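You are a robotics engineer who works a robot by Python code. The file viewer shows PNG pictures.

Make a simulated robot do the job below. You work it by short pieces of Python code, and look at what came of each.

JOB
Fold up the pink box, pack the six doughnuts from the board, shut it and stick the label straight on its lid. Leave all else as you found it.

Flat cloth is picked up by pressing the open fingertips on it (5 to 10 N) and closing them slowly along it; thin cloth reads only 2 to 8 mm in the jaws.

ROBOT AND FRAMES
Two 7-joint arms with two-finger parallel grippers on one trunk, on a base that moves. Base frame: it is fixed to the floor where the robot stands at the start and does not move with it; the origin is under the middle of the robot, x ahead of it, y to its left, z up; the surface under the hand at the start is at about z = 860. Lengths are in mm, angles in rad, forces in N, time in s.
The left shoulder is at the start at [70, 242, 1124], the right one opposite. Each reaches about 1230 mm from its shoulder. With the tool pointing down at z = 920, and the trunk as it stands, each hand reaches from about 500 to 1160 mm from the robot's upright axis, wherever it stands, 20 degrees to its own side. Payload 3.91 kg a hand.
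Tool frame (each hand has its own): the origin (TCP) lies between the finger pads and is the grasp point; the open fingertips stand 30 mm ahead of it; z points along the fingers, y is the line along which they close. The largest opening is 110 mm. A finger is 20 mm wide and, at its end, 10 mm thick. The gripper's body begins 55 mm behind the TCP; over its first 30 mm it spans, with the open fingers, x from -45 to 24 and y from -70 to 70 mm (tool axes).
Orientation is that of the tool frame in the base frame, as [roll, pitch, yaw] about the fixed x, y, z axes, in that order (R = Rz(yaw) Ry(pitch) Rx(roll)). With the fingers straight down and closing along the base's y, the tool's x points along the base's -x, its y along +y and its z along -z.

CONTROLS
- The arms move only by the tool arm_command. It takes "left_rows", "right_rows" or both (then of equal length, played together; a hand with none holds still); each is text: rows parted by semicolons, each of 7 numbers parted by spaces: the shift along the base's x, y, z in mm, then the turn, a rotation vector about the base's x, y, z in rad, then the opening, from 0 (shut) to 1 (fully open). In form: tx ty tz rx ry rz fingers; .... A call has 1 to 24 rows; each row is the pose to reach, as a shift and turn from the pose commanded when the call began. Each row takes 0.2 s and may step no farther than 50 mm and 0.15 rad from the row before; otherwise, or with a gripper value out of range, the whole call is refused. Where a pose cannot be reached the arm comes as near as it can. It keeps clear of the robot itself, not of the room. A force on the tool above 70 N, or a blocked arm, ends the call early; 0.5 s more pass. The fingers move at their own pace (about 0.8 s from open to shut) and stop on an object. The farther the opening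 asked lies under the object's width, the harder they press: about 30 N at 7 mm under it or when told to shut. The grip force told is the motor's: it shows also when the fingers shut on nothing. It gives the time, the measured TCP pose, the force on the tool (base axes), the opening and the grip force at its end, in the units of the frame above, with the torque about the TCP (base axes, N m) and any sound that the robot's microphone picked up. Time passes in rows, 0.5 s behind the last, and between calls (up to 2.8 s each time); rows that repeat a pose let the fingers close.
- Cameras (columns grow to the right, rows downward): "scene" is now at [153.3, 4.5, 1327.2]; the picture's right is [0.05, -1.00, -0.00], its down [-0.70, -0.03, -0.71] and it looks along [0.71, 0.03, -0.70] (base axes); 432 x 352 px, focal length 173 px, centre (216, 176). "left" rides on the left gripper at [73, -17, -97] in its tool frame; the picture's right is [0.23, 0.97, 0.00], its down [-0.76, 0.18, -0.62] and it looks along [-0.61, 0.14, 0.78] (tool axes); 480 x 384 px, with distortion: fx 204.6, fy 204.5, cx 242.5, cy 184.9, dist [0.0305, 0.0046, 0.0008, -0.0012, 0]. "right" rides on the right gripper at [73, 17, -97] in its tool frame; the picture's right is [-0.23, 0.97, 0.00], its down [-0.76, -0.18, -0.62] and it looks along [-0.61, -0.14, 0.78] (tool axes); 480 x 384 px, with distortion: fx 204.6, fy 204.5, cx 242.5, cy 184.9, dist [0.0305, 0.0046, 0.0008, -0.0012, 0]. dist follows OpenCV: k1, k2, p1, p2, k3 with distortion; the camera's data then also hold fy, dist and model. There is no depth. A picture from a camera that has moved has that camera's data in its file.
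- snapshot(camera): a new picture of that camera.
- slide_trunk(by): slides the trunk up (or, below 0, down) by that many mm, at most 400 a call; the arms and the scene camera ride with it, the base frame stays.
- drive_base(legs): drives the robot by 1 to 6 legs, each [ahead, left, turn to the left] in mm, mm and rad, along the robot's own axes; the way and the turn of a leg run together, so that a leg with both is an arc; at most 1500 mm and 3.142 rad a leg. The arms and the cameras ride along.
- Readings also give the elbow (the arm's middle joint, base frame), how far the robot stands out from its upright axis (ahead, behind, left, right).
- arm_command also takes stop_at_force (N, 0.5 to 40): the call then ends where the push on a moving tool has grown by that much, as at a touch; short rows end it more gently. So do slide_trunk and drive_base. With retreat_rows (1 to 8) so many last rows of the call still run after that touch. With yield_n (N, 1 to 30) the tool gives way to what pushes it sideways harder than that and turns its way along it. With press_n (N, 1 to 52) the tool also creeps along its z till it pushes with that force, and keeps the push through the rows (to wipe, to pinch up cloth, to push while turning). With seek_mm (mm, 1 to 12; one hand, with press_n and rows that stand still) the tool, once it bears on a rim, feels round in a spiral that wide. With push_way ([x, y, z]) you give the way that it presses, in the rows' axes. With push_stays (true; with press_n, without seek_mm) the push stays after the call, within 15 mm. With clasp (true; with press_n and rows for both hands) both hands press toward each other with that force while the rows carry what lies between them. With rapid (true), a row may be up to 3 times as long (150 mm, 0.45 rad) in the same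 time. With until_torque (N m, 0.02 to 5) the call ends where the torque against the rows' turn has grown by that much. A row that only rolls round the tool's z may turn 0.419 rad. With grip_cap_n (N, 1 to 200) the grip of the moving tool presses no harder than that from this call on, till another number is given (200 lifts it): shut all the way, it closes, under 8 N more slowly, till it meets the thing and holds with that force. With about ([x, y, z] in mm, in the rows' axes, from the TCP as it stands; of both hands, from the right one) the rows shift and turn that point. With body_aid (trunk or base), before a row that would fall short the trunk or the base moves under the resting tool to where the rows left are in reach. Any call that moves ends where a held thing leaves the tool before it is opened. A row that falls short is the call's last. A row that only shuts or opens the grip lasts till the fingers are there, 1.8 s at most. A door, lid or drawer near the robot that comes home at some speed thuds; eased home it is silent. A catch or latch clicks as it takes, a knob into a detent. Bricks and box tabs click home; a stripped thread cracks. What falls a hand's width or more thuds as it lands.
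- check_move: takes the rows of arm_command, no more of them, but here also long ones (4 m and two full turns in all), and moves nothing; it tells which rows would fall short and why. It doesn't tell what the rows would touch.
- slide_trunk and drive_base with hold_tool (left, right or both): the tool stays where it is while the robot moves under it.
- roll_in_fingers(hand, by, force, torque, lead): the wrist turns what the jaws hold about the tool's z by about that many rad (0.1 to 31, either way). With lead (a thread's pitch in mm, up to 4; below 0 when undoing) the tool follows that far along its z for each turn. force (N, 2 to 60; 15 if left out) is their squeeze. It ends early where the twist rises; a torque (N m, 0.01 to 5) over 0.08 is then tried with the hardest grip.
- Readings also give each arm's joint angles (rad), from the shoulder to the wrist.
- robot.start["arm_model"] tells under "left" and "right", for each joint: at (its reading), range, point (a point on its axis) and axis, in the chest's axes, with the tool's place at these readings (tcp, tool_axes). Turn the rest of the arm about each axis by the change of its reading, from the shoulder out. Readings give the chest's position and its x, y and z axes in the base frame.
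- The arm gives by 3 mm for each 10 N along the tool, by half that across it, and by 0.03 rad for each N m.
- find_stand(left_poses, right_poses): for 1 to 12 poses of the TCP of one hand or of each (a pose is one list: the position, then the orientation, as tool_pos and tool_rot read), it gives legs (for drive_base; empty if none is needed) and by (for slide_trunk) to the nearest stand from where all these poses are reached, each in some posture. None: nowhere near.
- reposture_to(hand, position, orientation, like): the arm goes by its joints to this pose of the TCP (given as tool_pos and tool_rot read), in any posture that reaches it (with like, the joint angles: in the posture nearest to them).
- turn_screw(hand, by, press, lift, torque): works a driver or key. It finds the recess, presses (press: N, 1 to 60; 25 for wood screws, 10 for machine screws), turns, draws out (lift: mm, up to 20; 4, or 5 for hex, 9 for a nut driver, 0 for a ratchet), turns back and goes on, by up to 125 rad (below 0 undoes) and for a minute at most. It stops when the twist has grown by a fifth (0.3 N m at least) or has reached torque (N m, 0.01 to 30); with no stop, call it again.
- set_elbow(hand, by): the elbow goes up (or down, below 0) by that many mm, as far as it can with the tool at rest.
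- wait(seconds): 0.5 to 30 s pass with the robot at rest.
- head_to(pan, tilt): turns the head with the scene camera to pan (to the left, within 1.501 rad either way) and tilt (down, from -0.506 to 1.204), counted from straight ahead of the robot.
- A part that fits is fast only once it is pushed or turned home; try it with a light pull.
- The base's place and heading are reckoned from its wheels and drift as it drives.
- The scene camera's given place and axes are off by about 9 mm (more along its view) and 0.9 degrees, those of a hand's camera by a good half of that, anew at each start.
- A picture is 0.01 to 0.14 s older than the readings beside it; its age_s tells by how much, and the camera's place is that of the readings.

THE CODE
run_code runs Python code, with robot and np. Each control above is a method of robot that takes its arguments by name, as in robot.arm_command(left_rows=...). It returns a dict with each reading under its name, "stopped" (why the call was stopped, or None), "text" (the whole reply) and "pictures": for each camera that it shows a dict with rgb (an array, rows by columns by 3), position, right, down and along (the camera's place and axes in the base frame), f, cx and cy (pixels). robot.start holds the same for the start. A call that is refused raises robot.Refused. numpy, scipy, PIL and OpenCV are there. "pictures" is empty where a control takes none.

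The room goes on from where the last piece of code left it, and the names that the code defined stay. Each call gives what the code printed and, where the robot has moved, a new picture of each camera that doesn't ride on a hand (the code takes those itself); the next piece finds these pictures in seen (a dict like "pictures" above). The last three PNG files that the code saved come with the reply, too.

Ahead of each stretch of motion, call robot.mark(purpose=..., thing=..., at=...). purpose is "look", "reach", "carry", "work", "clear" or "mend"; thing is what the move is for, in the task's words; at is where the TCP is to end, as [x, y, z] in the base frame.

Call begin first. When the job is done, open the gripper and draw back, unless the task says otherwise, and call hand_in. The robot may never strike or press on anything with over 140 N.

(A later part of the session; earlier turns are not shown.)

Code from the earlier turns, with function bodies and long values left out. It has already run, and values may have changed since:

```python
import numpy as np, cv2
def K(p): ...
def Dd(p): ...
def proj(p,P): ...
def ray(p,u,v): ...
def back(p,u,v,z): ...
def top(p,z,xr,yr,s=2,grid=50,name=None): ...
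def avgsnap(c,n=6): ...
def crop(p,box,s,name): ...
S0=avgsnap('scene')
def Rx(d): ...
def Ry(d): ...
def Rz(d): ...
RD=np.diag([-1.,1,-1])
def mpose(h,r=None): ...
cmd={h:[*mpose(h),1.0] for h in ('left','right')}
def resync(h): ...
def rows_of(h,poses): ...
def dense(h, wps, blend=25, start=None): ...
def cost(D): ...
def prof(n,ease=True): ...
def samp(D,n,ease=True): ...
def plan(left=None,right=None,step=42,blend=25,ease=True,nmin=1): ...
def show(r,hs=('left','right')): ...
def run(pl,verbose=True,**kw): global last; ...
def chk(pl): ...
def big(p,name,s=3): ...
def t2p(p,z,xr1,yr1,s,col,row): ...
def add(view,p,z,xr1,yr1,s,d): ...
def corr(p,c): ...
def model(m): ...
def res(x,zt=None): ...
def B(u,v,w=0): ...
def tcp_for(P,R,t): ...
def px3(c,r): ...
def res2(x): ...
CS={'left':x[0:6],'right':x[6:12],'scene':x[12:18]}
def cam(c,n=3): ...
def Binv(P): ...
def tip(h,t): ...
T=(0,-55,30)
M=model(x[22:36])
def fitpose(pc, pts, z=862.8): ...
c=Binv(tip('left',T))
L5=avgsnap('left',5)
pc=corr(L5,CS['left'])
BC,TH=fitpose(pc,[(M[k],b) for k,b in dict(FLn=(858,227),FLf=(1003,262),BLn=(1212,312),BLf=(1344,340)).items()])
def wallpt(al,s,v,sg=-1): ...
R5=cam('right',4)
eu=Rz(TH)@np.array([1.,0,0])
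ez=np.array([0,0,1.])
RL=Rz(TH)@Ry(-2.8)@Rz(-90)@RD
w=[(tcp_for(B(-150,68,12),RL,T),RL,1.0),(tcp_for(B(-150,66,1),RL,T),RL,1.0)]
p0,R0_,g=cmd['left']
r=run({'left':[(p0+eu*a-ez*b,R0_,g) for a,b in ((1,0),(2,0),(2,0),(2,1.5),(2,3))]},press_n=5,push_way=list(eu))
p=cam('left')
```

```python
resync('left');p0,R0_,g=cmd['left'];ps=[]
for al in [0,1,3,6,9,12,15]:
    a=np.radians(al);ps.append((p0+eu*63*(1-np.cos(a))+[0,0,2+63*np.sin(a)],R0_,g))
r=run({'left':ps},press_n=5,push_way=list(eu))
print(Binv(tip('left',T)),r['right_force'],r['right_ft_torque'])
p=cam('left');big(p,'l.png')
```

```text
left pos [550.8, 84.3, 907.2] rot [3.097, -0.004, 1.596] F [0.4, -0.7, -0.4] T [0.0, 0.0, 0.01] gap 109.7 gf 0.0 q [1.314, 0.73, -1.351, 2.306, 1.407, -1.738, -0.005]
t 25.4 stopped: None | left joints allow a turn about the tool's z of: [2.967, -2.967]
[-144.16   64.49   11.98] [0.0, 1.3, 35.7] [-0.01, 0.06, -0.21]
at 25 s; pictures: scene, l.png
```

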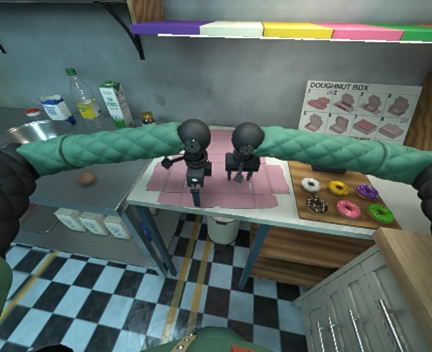

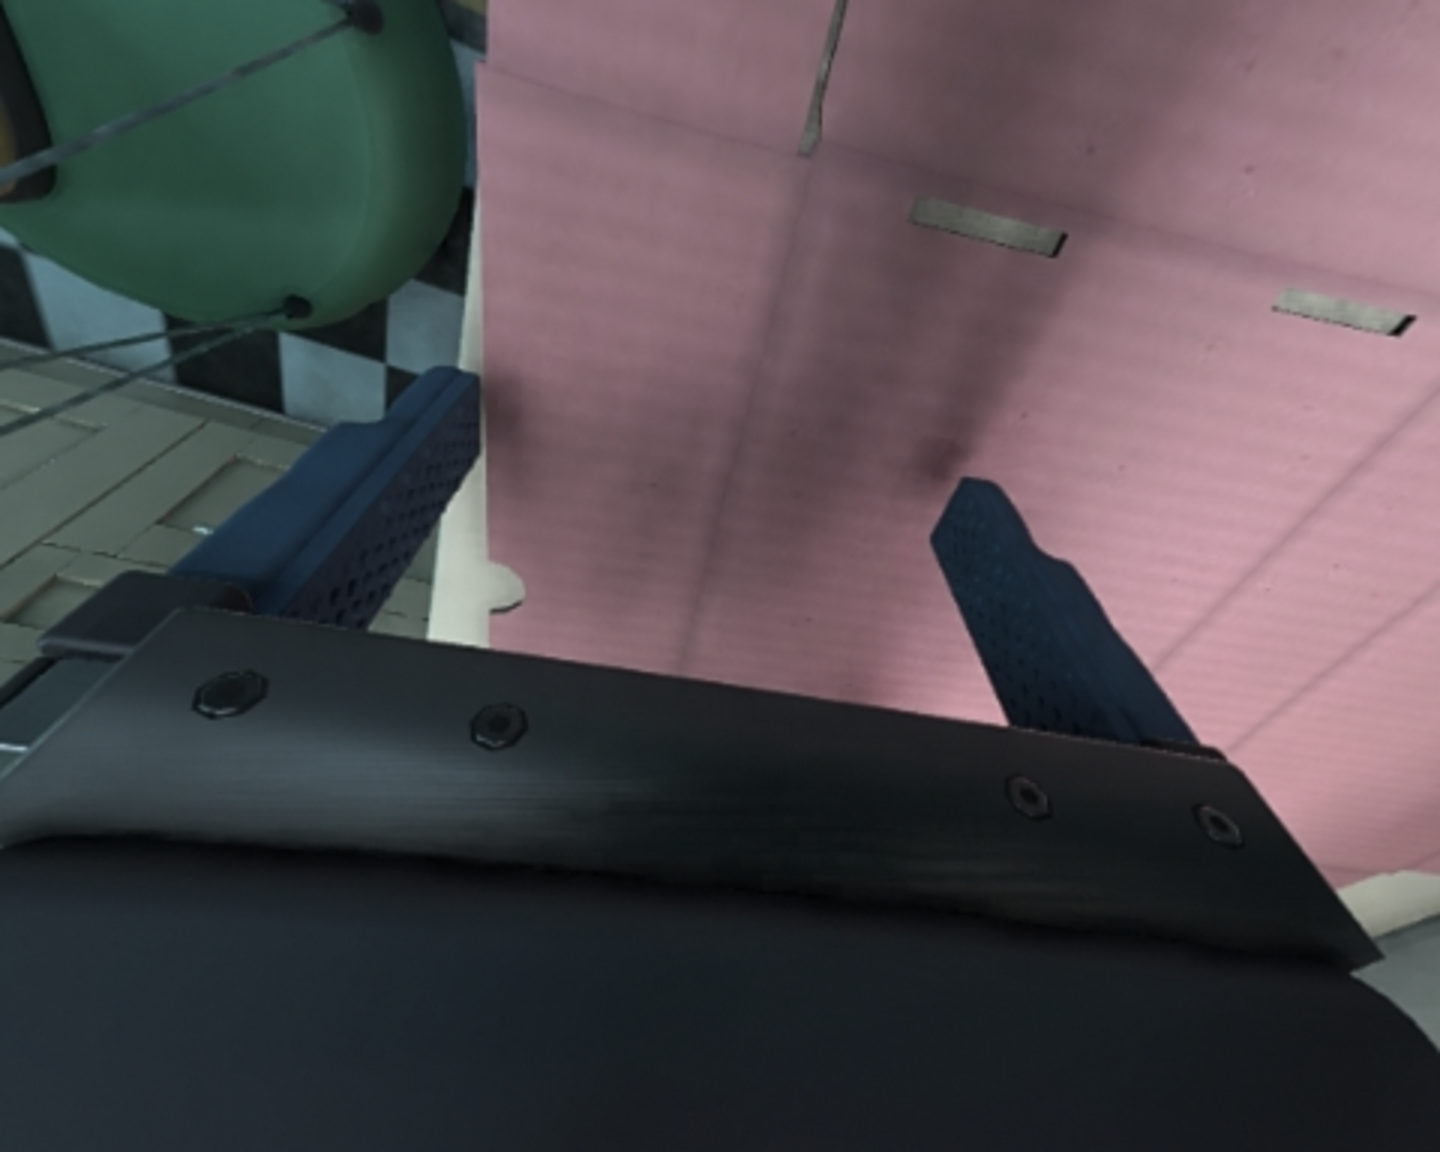

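```python
resync('right');p0,R0_,g=cmd['right'];pa=p0.copy()
robot.mark(purpose='mend',thing='pink box (slide its front wall over the table edge)',at=list(p0-eu*14))
r=run({'right':[(p0-eu*d,R0_,g) for d in (3,8,13,16,16)]},press_n=25,push_way=[0,0,-1],push_stays=True)
print(mpose('right')[0]-pa)
p=cam('left');big(p,'l.png')
```

```text
right pos [612.6, -57.3, 893.9] rot [-3.14, 0.276, -3.107] F [9.2, -2.1, 25.7] T [-0.05, -0.29, -0.04] gap 60.4 gf 0.1 q [1.354, 0.681, -1.435, 2.25, -1.988, 1.655, -1.653]
t 26.5 stopped: None | right joints allow a turn about the tool's z of: [4.887, -1.396]
[-13.2  -2.5  -0.7]
at 27 s; pictures: scene, l.png
```

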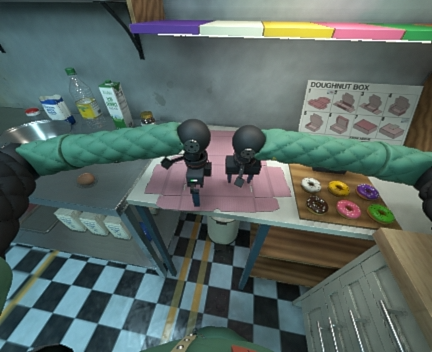

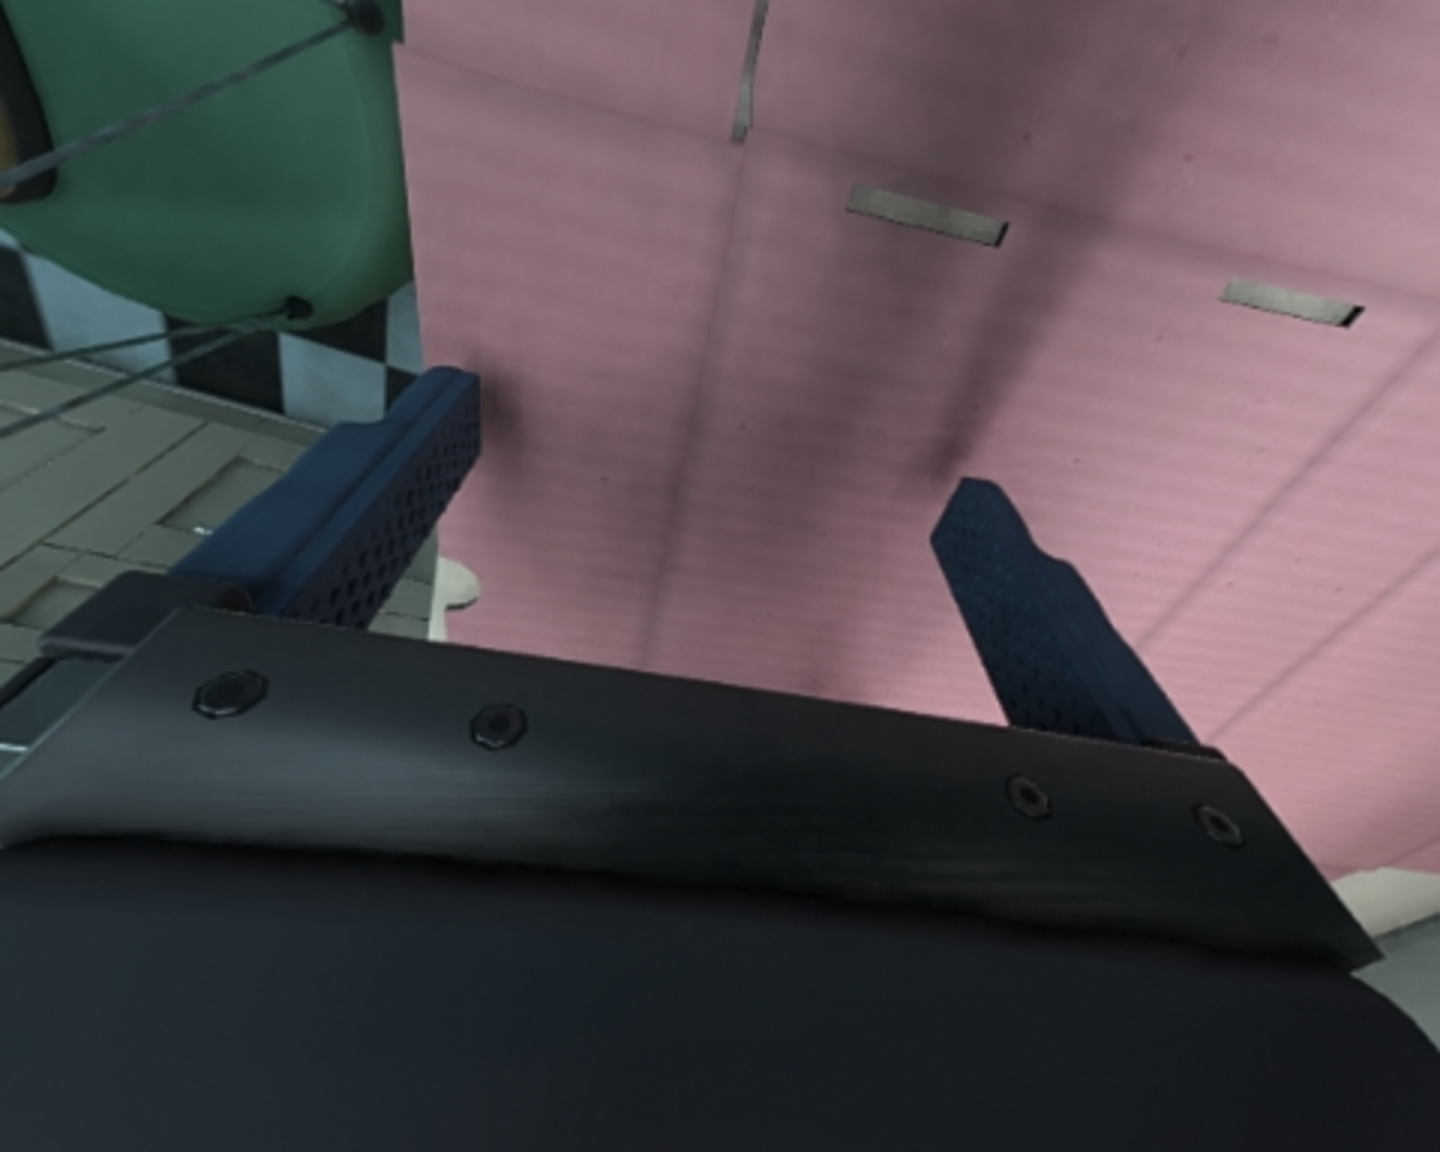

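```python
BC,TH=fitpose(p,[(M[k],b) for k,b in dict(FLn=(849,196),FLf=(1004,235),BLn=(1224,288),BLf=(1357,317)).items()])
print(Binv(back(p,*px3(394,41),862.8)),Binv(back(p,*px3(480,590),862.8)))
eu=Rz(TH)@np.array([1.,0,0]);ev=Rz(TH)@np.array([0,1.,0])
resync('left')
RL=Rz(TH)@Ry(-12)@Rz(-90)@RD
Tc=(0,-55,17)
w=[(tcp_for(B(-153,76,22),RL,Tc),RL,1.0),(tcp_for(B(-153,85,5),RL,Tc),RL,1.0),(tcp_for(B(-150,85,-1),RL,Tc),RL,1.0)]
pl=plan(left=w,step=14,blend=4);chk(pl)
robot.mark(purpose='reach',thing='pink box front wall',at=list(w[-1][0]))
r=run(pl);print(Binv(tip('left',Tc)))
resync('left');p0,R0_,g=cmd['left'];ps=[(p0+eu*2,R0_,g),(p0+eu*3,R0_,g)]
for al in [0,2,5,9,13,17,17,17]:
    a=np.radians(al);ps.append((p0+eu*(3+63*(1-np.cos(a)))+[0,0,63*np.sin(a)],R0_,g))
robot.mark(purpose='work',thing='pink box front wall (fold up)',at=list(ps[-1][0]))
r=run({'left':ps},press_n=5,push_way=list(eu))
print(Binv(tip('left',Tc)),r['right_force'],r['right_ft_torque'])
p=cam('left');big(p,'l.png')
```

```text
fit [629.71  22.26] 1.766339449739039 res 0.1686094552284203
[-147.01  126.44    0.  ] [-136.87   -0.36    0.  ]
7 rows: every row is in reach
left pos [526.2, 105.6, 892.1] rot [2.931, -0.005, 1.603] F [-0.6, 1.1, 0.1] T [-0.05, 0.03, -0.02] gap 109.7 gf 0.0 q [1.292, 0.785, -1.391, 2.431, 1.206, -1.726, 0.049]
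t 28.9 stopped: None | left joints allow a turn about the tool's z of: [3.142, -2.967]
[-151.12   86.56    1.18]
left pos [530.9, 105.2, 907.6] rot [2.933, -0.005, 1.602] F [-5.1, 1.4, -4.6] T [0.04, -0.04, -0.07] gap 109.7 gf 0.4 q [1.312, 0.78, -1.37, 2.423, 1.243, -1.738, 0.042]
t 31.1 stopped: None | left joints allow a turn about the tool's z of: [3.142, -2.967]
[-146.49   86.06   16.78] [9.0, -2.3, 25.3] [0.02, -0.26, -0.06]
at 31 s; pictures: scene, l.png
```

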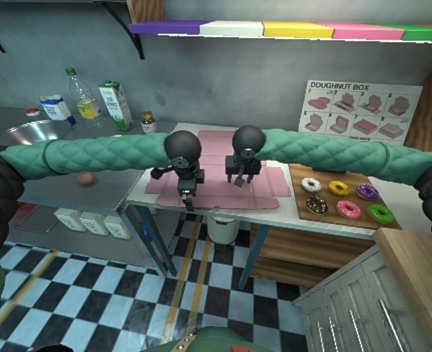

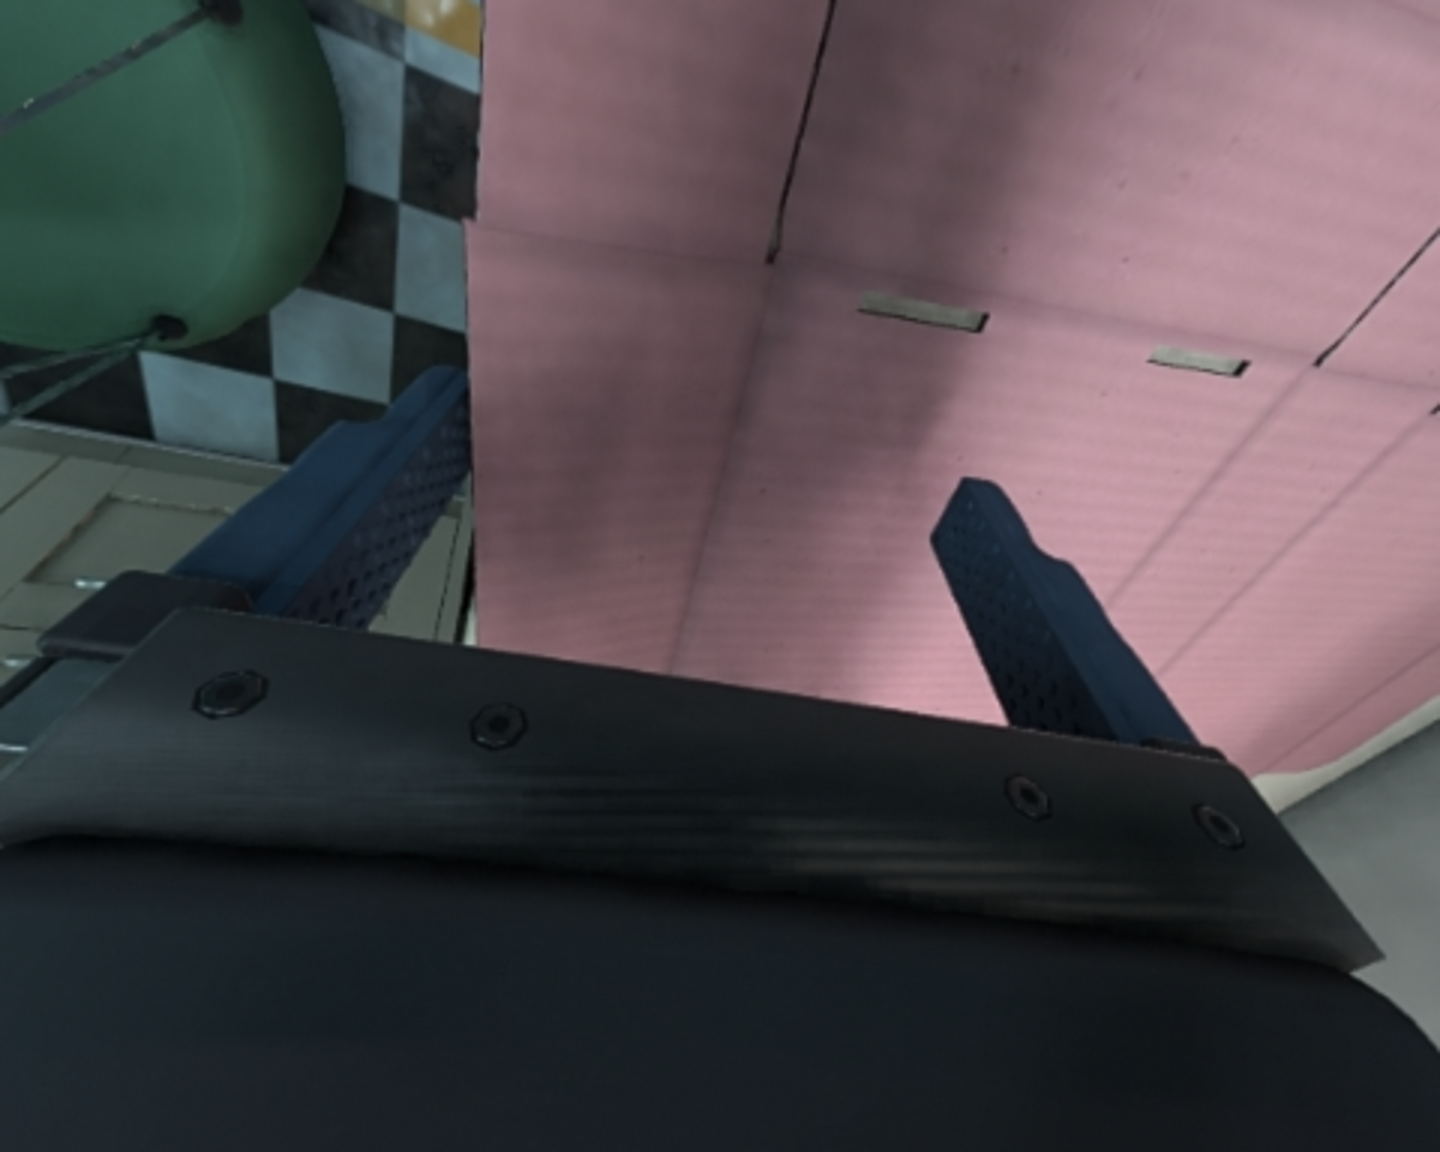

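```python
resync('right')
r=run({'right':[tuple(cmd['right'])]*2},press_n=40,push_way=[0,0,-1],push_stays=True)
print(r['left_force'])
resync('left');p0,R0_,g=cmd['left'];ps=[(p0+eu*0.7,R0_,g),(p0+eu*0.8,R0_,g)]
a0=np.radians(9)
for al in [11,15,19,23,27,30,30,30]:
    a=np.radians(al);ps.append((p0+eu*(0.8+63*(np.cos(a0)-np.cos(a)))+[0,0,63*(np.sin(a)-np.sin(a0))],R0_,g))
robot.mark(purpose='work',thing='pink box front wall (fold up)',at=list(ps[-1][0]))
r=run({'left':ps},press_n=10,push_way=list(eu))
print(Binv(tip('left',T)),r['right_force'],r['right_ft_torque'])
p=cam('left');big(p,'l.png')
```

```text
right pos [612.2, -57.2, 893.7] rot [3.141, 0.28, -3.107] F [10.8, -2.8, 38.2] T [-0.08, -0.28, -0.04] gap 60.4 gf 0.2 q [1.353, 0.681, -1.436, 2.25, -1.993, 1.655, -1.651]
t 31.7 stopped: None | right joints allow a turn about the tool's z of: [4.887, -1.396]
[-3.5, -0.2, -3.8]
left pos [538.8, 105.3, 930.5] rot [2.933, -0.005, 1.602] F [-5.7, -0.6, -2.5] T [-0.02, 0.03, -0.01] gap 109.7 gf 0.2 q [1.339, 0.777, -1.34, 2.407, 1.29, -1.752, 0.028]
t 33.9 stopped: None | left joints allow a turn about the tool's z of: [2.967, -2.967]
[-135.9    85.98   26.96] [10.5, -1.0, 41.4] [-0.05, -0.28, -0.11]
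at 34 s; pictures: scene, l.png
```

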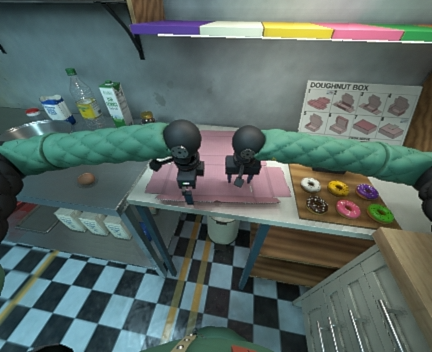

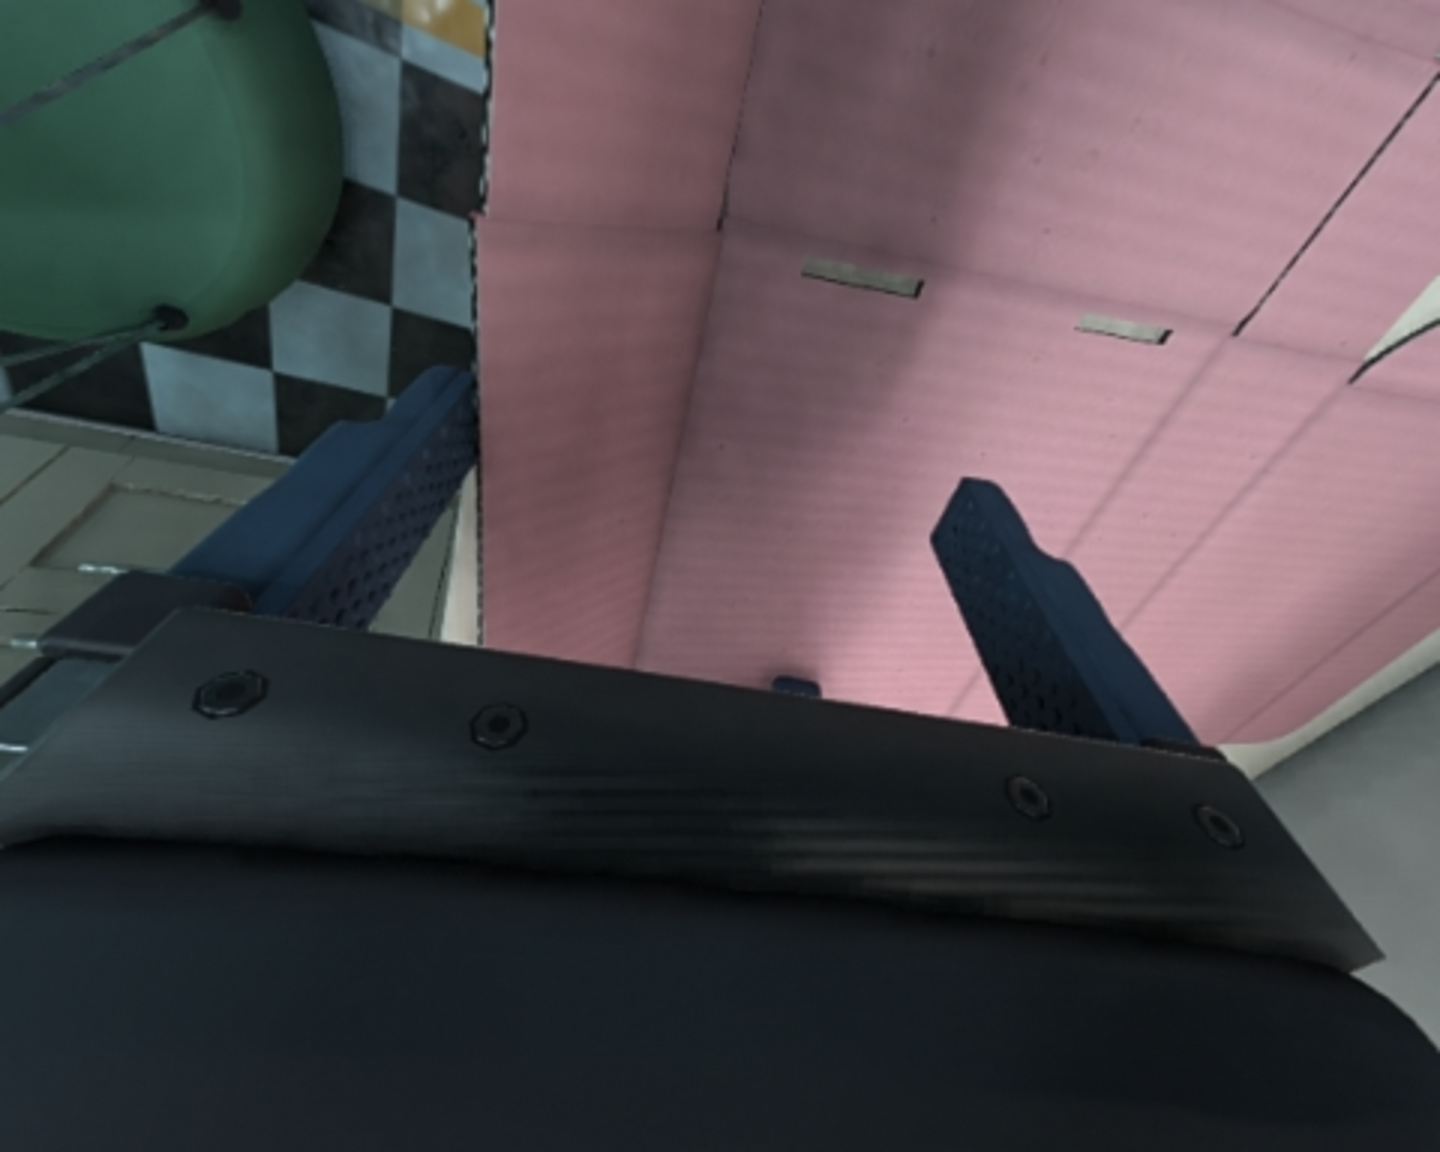

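```python
resync('left')
def ftip(phi,rad,v=86): 
    a=np.radians(phi);return B(-84-rad*np.cos(a),v,rad*np.sin(a))
ps=[(tcp_for(ftip(a,b),RL,T),RL,1.0) for a,b in [(33,57.5),(42,56),(53,53),(66,50),(80,48),(93,47),(104,47),(111,47),(114,47),(114,47),(114,47)]]
robot.mark(purpose='work',thing='pink box front wall (fold up)',at=list(ps[-1][0]))
r=run({'left':ps})
c=Binv(tip('left',T));print(c,np.degrees(np.arctan2(c[2],-84-c[0])),r['right_force'])
p=cam('left');big(p,'l0.png')
resync('left')
ps=[(tcp_for(ftip(a,b),RL,T),RL,1.0) for a,b in [(106,48),(92,50),(78,53)]]
robot.mark(purpose='clear',thing='pink box front wall',at=list(ps[-1][0]))
r=run({'left':ps})
p=cam('left');big(p,'l.png')
```

```text
left pos [611.4, 107.5, 947.1] rot [2.931, 0.003, 1.603] F [-4.5, 0.5, 0.5] T [-0.05, 0.21, -0.02] gap 109.7 gf 0.3 q [1.363, 0.766, -1.311, 2.26, 1.309, -1.73, -0.108]
t 36.2 stopped: None | left joints allow a turn about the tool's z of: [2.967, -3.142]
[-63.18  85.57  43.47] 115.58894956498737 [9.7, -0.3, 40.4]
left pos [579.6, 109.1, 954.8] rot [2.923, 0.005, 1.602] F [-0.7, -1.5, 0.3] T [-0.04, 0.04, 0.0] gap 109.7 gf 0.0 q [1.365, 0.777, -1.3, 2.33, 1.321, -1.751, -0.049]
t 37.2 stopped: None | left joints allow a turn about the tool's z of: [2.967, -3.142]
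at 37 s; pictures: scene, l0.png, l.png
```

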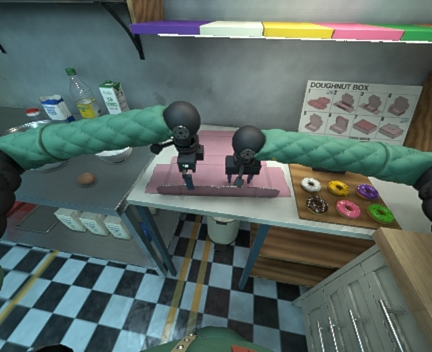

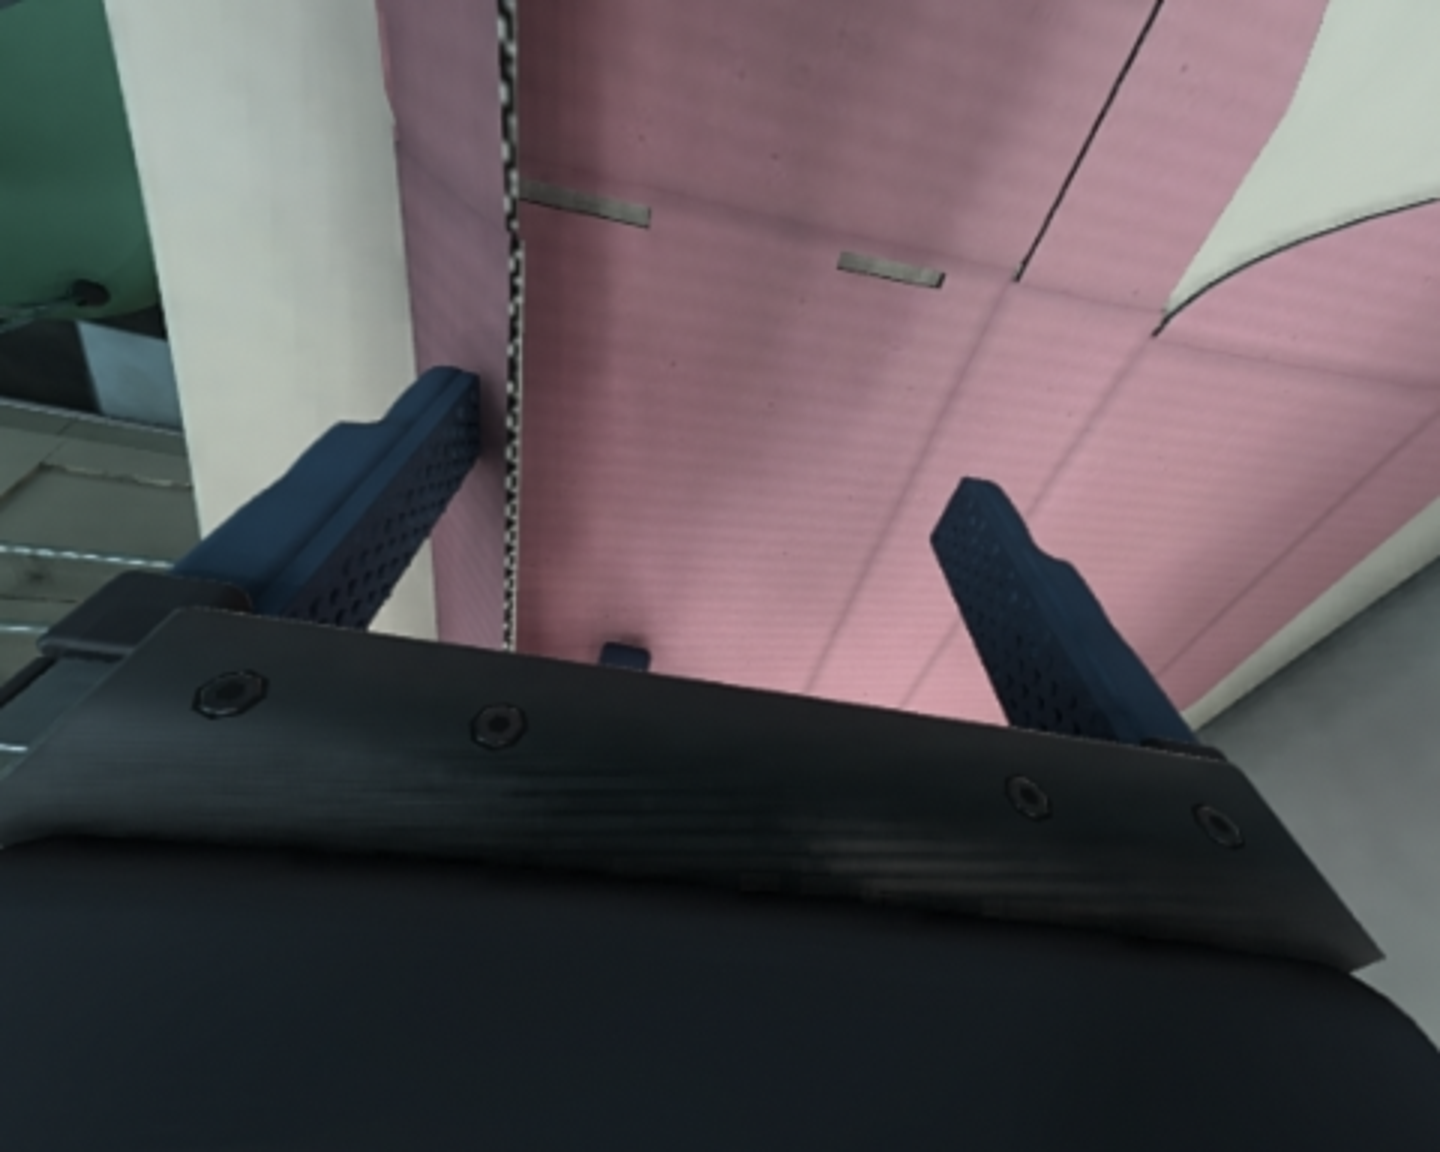

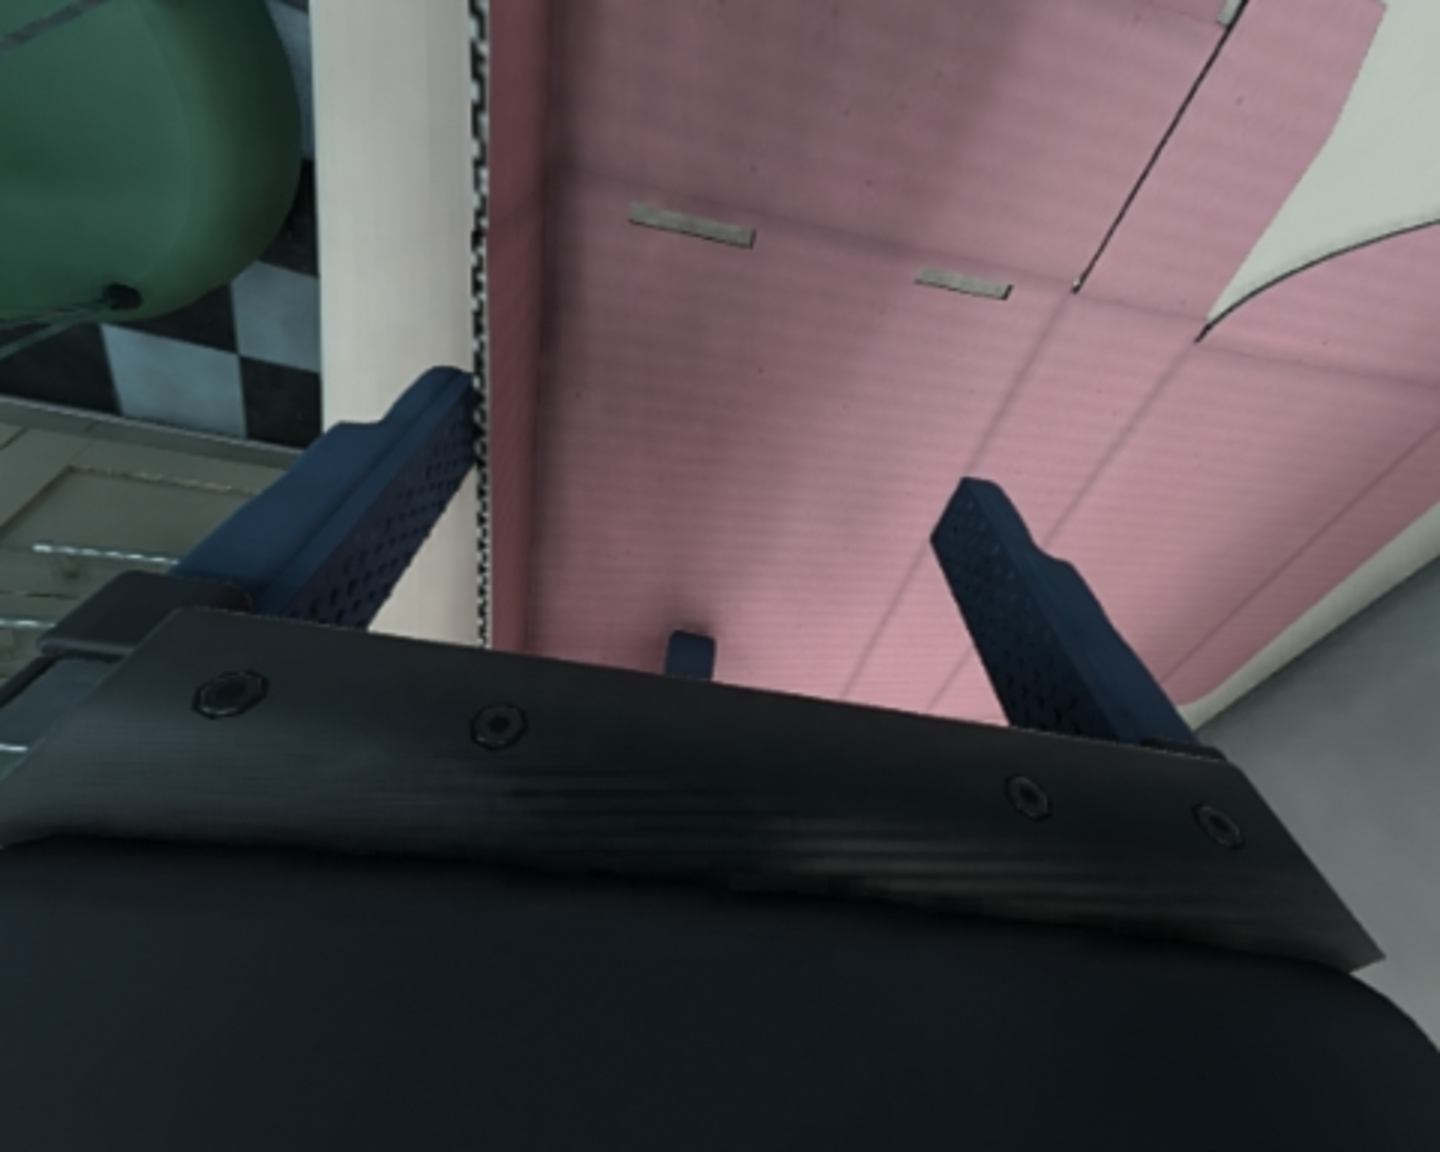

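```python
BC,TH=fitpose(p,[(M[k],b) for k,b in dict(FLn=(631,212),FLf=(754,239),BLn=(919,274),BLf=(1010,292),lidL=(1197,342)).items()])
eu=Rz(TH)@np.array([1.,0,0]);ev=Rz(TH)@np.array([0,1.,0])
for al in (74,78,82,86):
    print(al,[ (proj(p,wallpt(al,63,v))[0]*3+1).round() for v in (160,125.7,50)])
print(Binv(tip('left',T)))
Sx=cam('scene',4)
S0c=corr(S0,CS['scene'])
# wall foot line and shelf rays
for c,rw in [(537,366),(860,392)]: print('wall foot',back(S0c,*px3(c,rw),860.5))
for c,rw in [(390,97),(600,100),(800,106),(1000,110),(1296,117),(390,68),(800,66),(1000,86),(475,58),(800,60),(430,175),(418,160)]:
    d=ray(S0c,*px3(c,rw));print((c,rw),[ (S0c['position']+d*(X-S0c['position'][0])/d[0]).round() for X in (780,850,920,1050)])
crop(S0,(100,0,432,70),4,'c1.png');big(Sx,'s.png')
```

```text
fit [629.55  24.22] 1.364874586609799 res 0.29755319323174945
74 [array([416., -64.]), array([437., 222.]), array([455., 559.])]
78 [array([451., -52.]), array([464., 230.]), array([474., 563.])]
82 [array([485., -40.]), array([491., 236.]), array([493., 566.])]
86 [array([520., -28.]), array([518., 243.]), array([511., 567.])]
[-95.09  85.49  50.79]
wall foot [1082.87  268.22  860.5 ]
wall foot [1017.86 -330.98  860.5 ]
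(390, 97) [array([ 780.,  282., 1284.]), array([ 850.,  313., 1278.]), array([ 920.,  345., 1272.]), array([1050.,  402., 1262.])]
(600, 100) [array([ 780.,   83., 1283.]), array([ 850.,   92., 1277.]), array([ 920.,  101., 1271.]), array([1050.,  117., 1261.])]
(800, 106) [array([ 780., -102., 1280.]), array([ 850., -114., 1274.]), array([ 920., -126., 1268.]), array([1050., -149., 1256.])]
(1000, 110) [array([ 780., -283., 1278.]), array([ 850., -316., 1272.]), array([ 920., -348., 1266.]), array([1050., -408., 1254.])]
(1296, 117) [array([ 780., -545., 1275.]), array([ 850., -607., 1269.]), array([ 920., -668., 1262.]), array([1050., -783., 1250.])]
(390, 68) [array([ 780.,  275., 1304.]), array([ 850.,  305., 1301.]), array([ 920.,  336., 1297.]), array([1050.,  392., 1291.])]
(800, 66) [array([ 780.,  -96., 1307.]), array([ 850., -108., 1304.]), array([ 920., -119., 1301.]), array([1050., -140., 1296.])]
(1000, 86) [array([ 780., -275., 1295.]), array([ 850., -307., 1291.]), array([ 920., -339., 1286.]), array([1050., -397., 1278.])]
(475, 58) [array([ 780.,  195., 1311.]), array([ 850.,  216., 1309.]), array([ 920.,  237., 1306.]), array([1050.,  277., 1302.])]
(800, 60) [array([ 780.,  -95., 1311.]), array([ 850., -107., 1309.]), array([ 920., -118., 1306.]), array([1050., -139., 1302.])]
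(430, 175) [array([ 780.,  262., 1222.]), array([ 850.,  291., 1210.]), array([ 920.,  320., 1197.]), array([1050.,  373., 1174.])]
(418, 160) [array([ 780.,  271., 1235.]), array([ 850.,  301., 1224.]), array([ 920.,  330., 1212.]), array([1050.,  386., 1192.])]
at 37 s; pictures: c1.png, s.png
```

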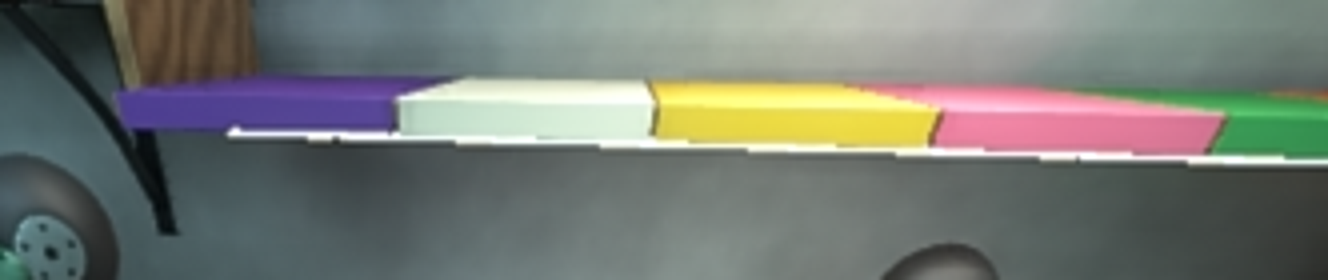

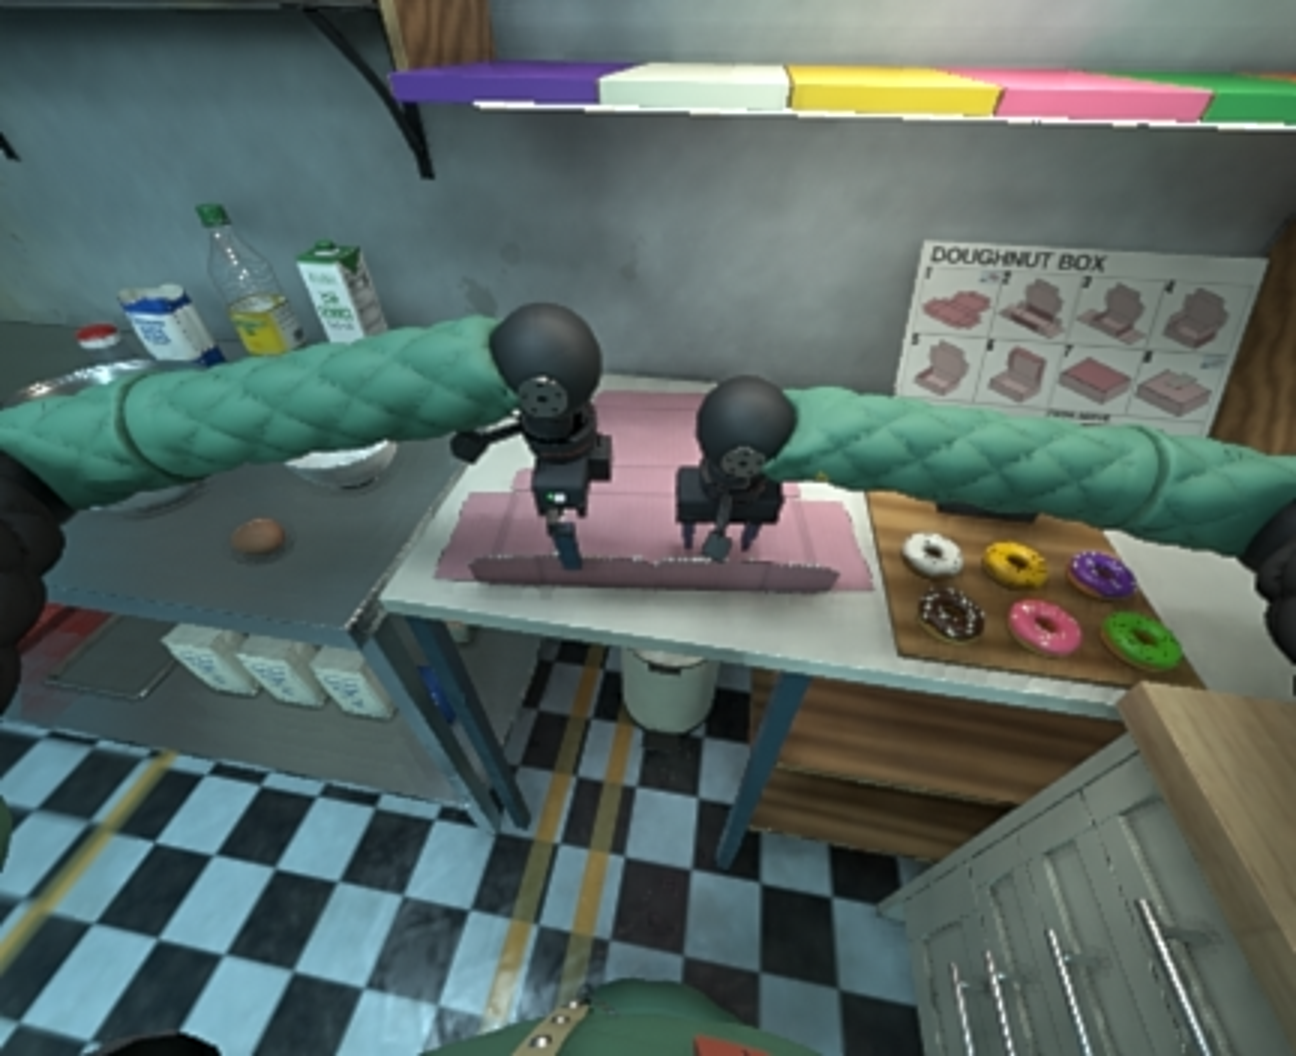

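```python
def earpt(front,side,al,gam,rho,s,off=0):
    # point in box frame; front=+1 front wall, -1 back wall; side=+1 left
    a=np.radians(al);g=np.radians(gam)
    wf=np.array([-front*np.cos(a),0,np.sin(a)]);nf=np.array([front*np.sin(a),0,np.cos(a)]);vv=np.array([0,side,0.])
    d=np.cos(g)*vv+np.sin(g)*nf;m=-np.sin(g)*vv+np.cos(g)*nf
    return np.array([-front*84.,side*126,0])+s*wf+rho*d-off*m
resync('left')
RL=Rz(TH)@Ry(-9)@Rz(-90)@RD
Tm=(0,-60,30)
def ew(gam,rho=43,s=38,extra=0):
    g=np.radians(gam);return (tcp_for(B(*earpt(1,1,81,gam,rho,s,10*abs(np.sin(g))+5*abs(np.cos(g))+1+extra)),RL,Tm),RL,1.0)
w=[(tcp_for(B(-103,100,46),RL,Tm),RL,1.0),(tcp_for(B(-104,160,38),RL,Tm),RL,1.0)]+[ew(g) for g in (0,15,30,45,60,75,90,105,120,130,139)]
pl=plan(left=w,step=20,blend=5);pl['left'].append(pl['left'][-1]);chk(pl)
robot.mark(purpose='work',thing='pink box front left ear (fold in)',at=list(w[-1][0]))
r=run(pl)
p=cam('left');big(p,'l0.png')
w=[ew(120,44,44),ew(95,46,62),(tcp_for(B(-20,150,85),RL,Tm),RL,1.0)]
robot.mark(purpose='clear',thing='pink box front left ear',at=list(w[-1][0]))
r=run(plan(left=w,step=22,blend=8))
p=cam('left');big(p,'l.png')
```

```text
12 rows: every row is in reach
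left pos [627.8, 122.0, 946.0] rot [2.988, -0.008, 1.594] F [0.6, 0.1, 0.7] T [0.01, 0.03, -0.01] gap 109.7 gf 0.0 q [1.363, 0.782, -1.307, 2.21, 1.358, -1.733, -0.171]
t 39.8 stopped: None | left joints allow a turn about the tool's z of: [2.793, -3.142]
left pos [660.9, 174.2, 987.3] rot [2.989, -0.007, 1.594] F [0.2, -0.4, 0.2] T [0.01, 0.03, -0.03] gap 109.7 gf 0.0 q [1.401, 0.853, -1.255, 2.152, 1.421, -1.749, -0.295]
t 41.2 stopped: None | left joints allow a turn about the tool's z of: [2.618, -3.316]
at 41 s; pictures: scene, l0.png, l.png
```

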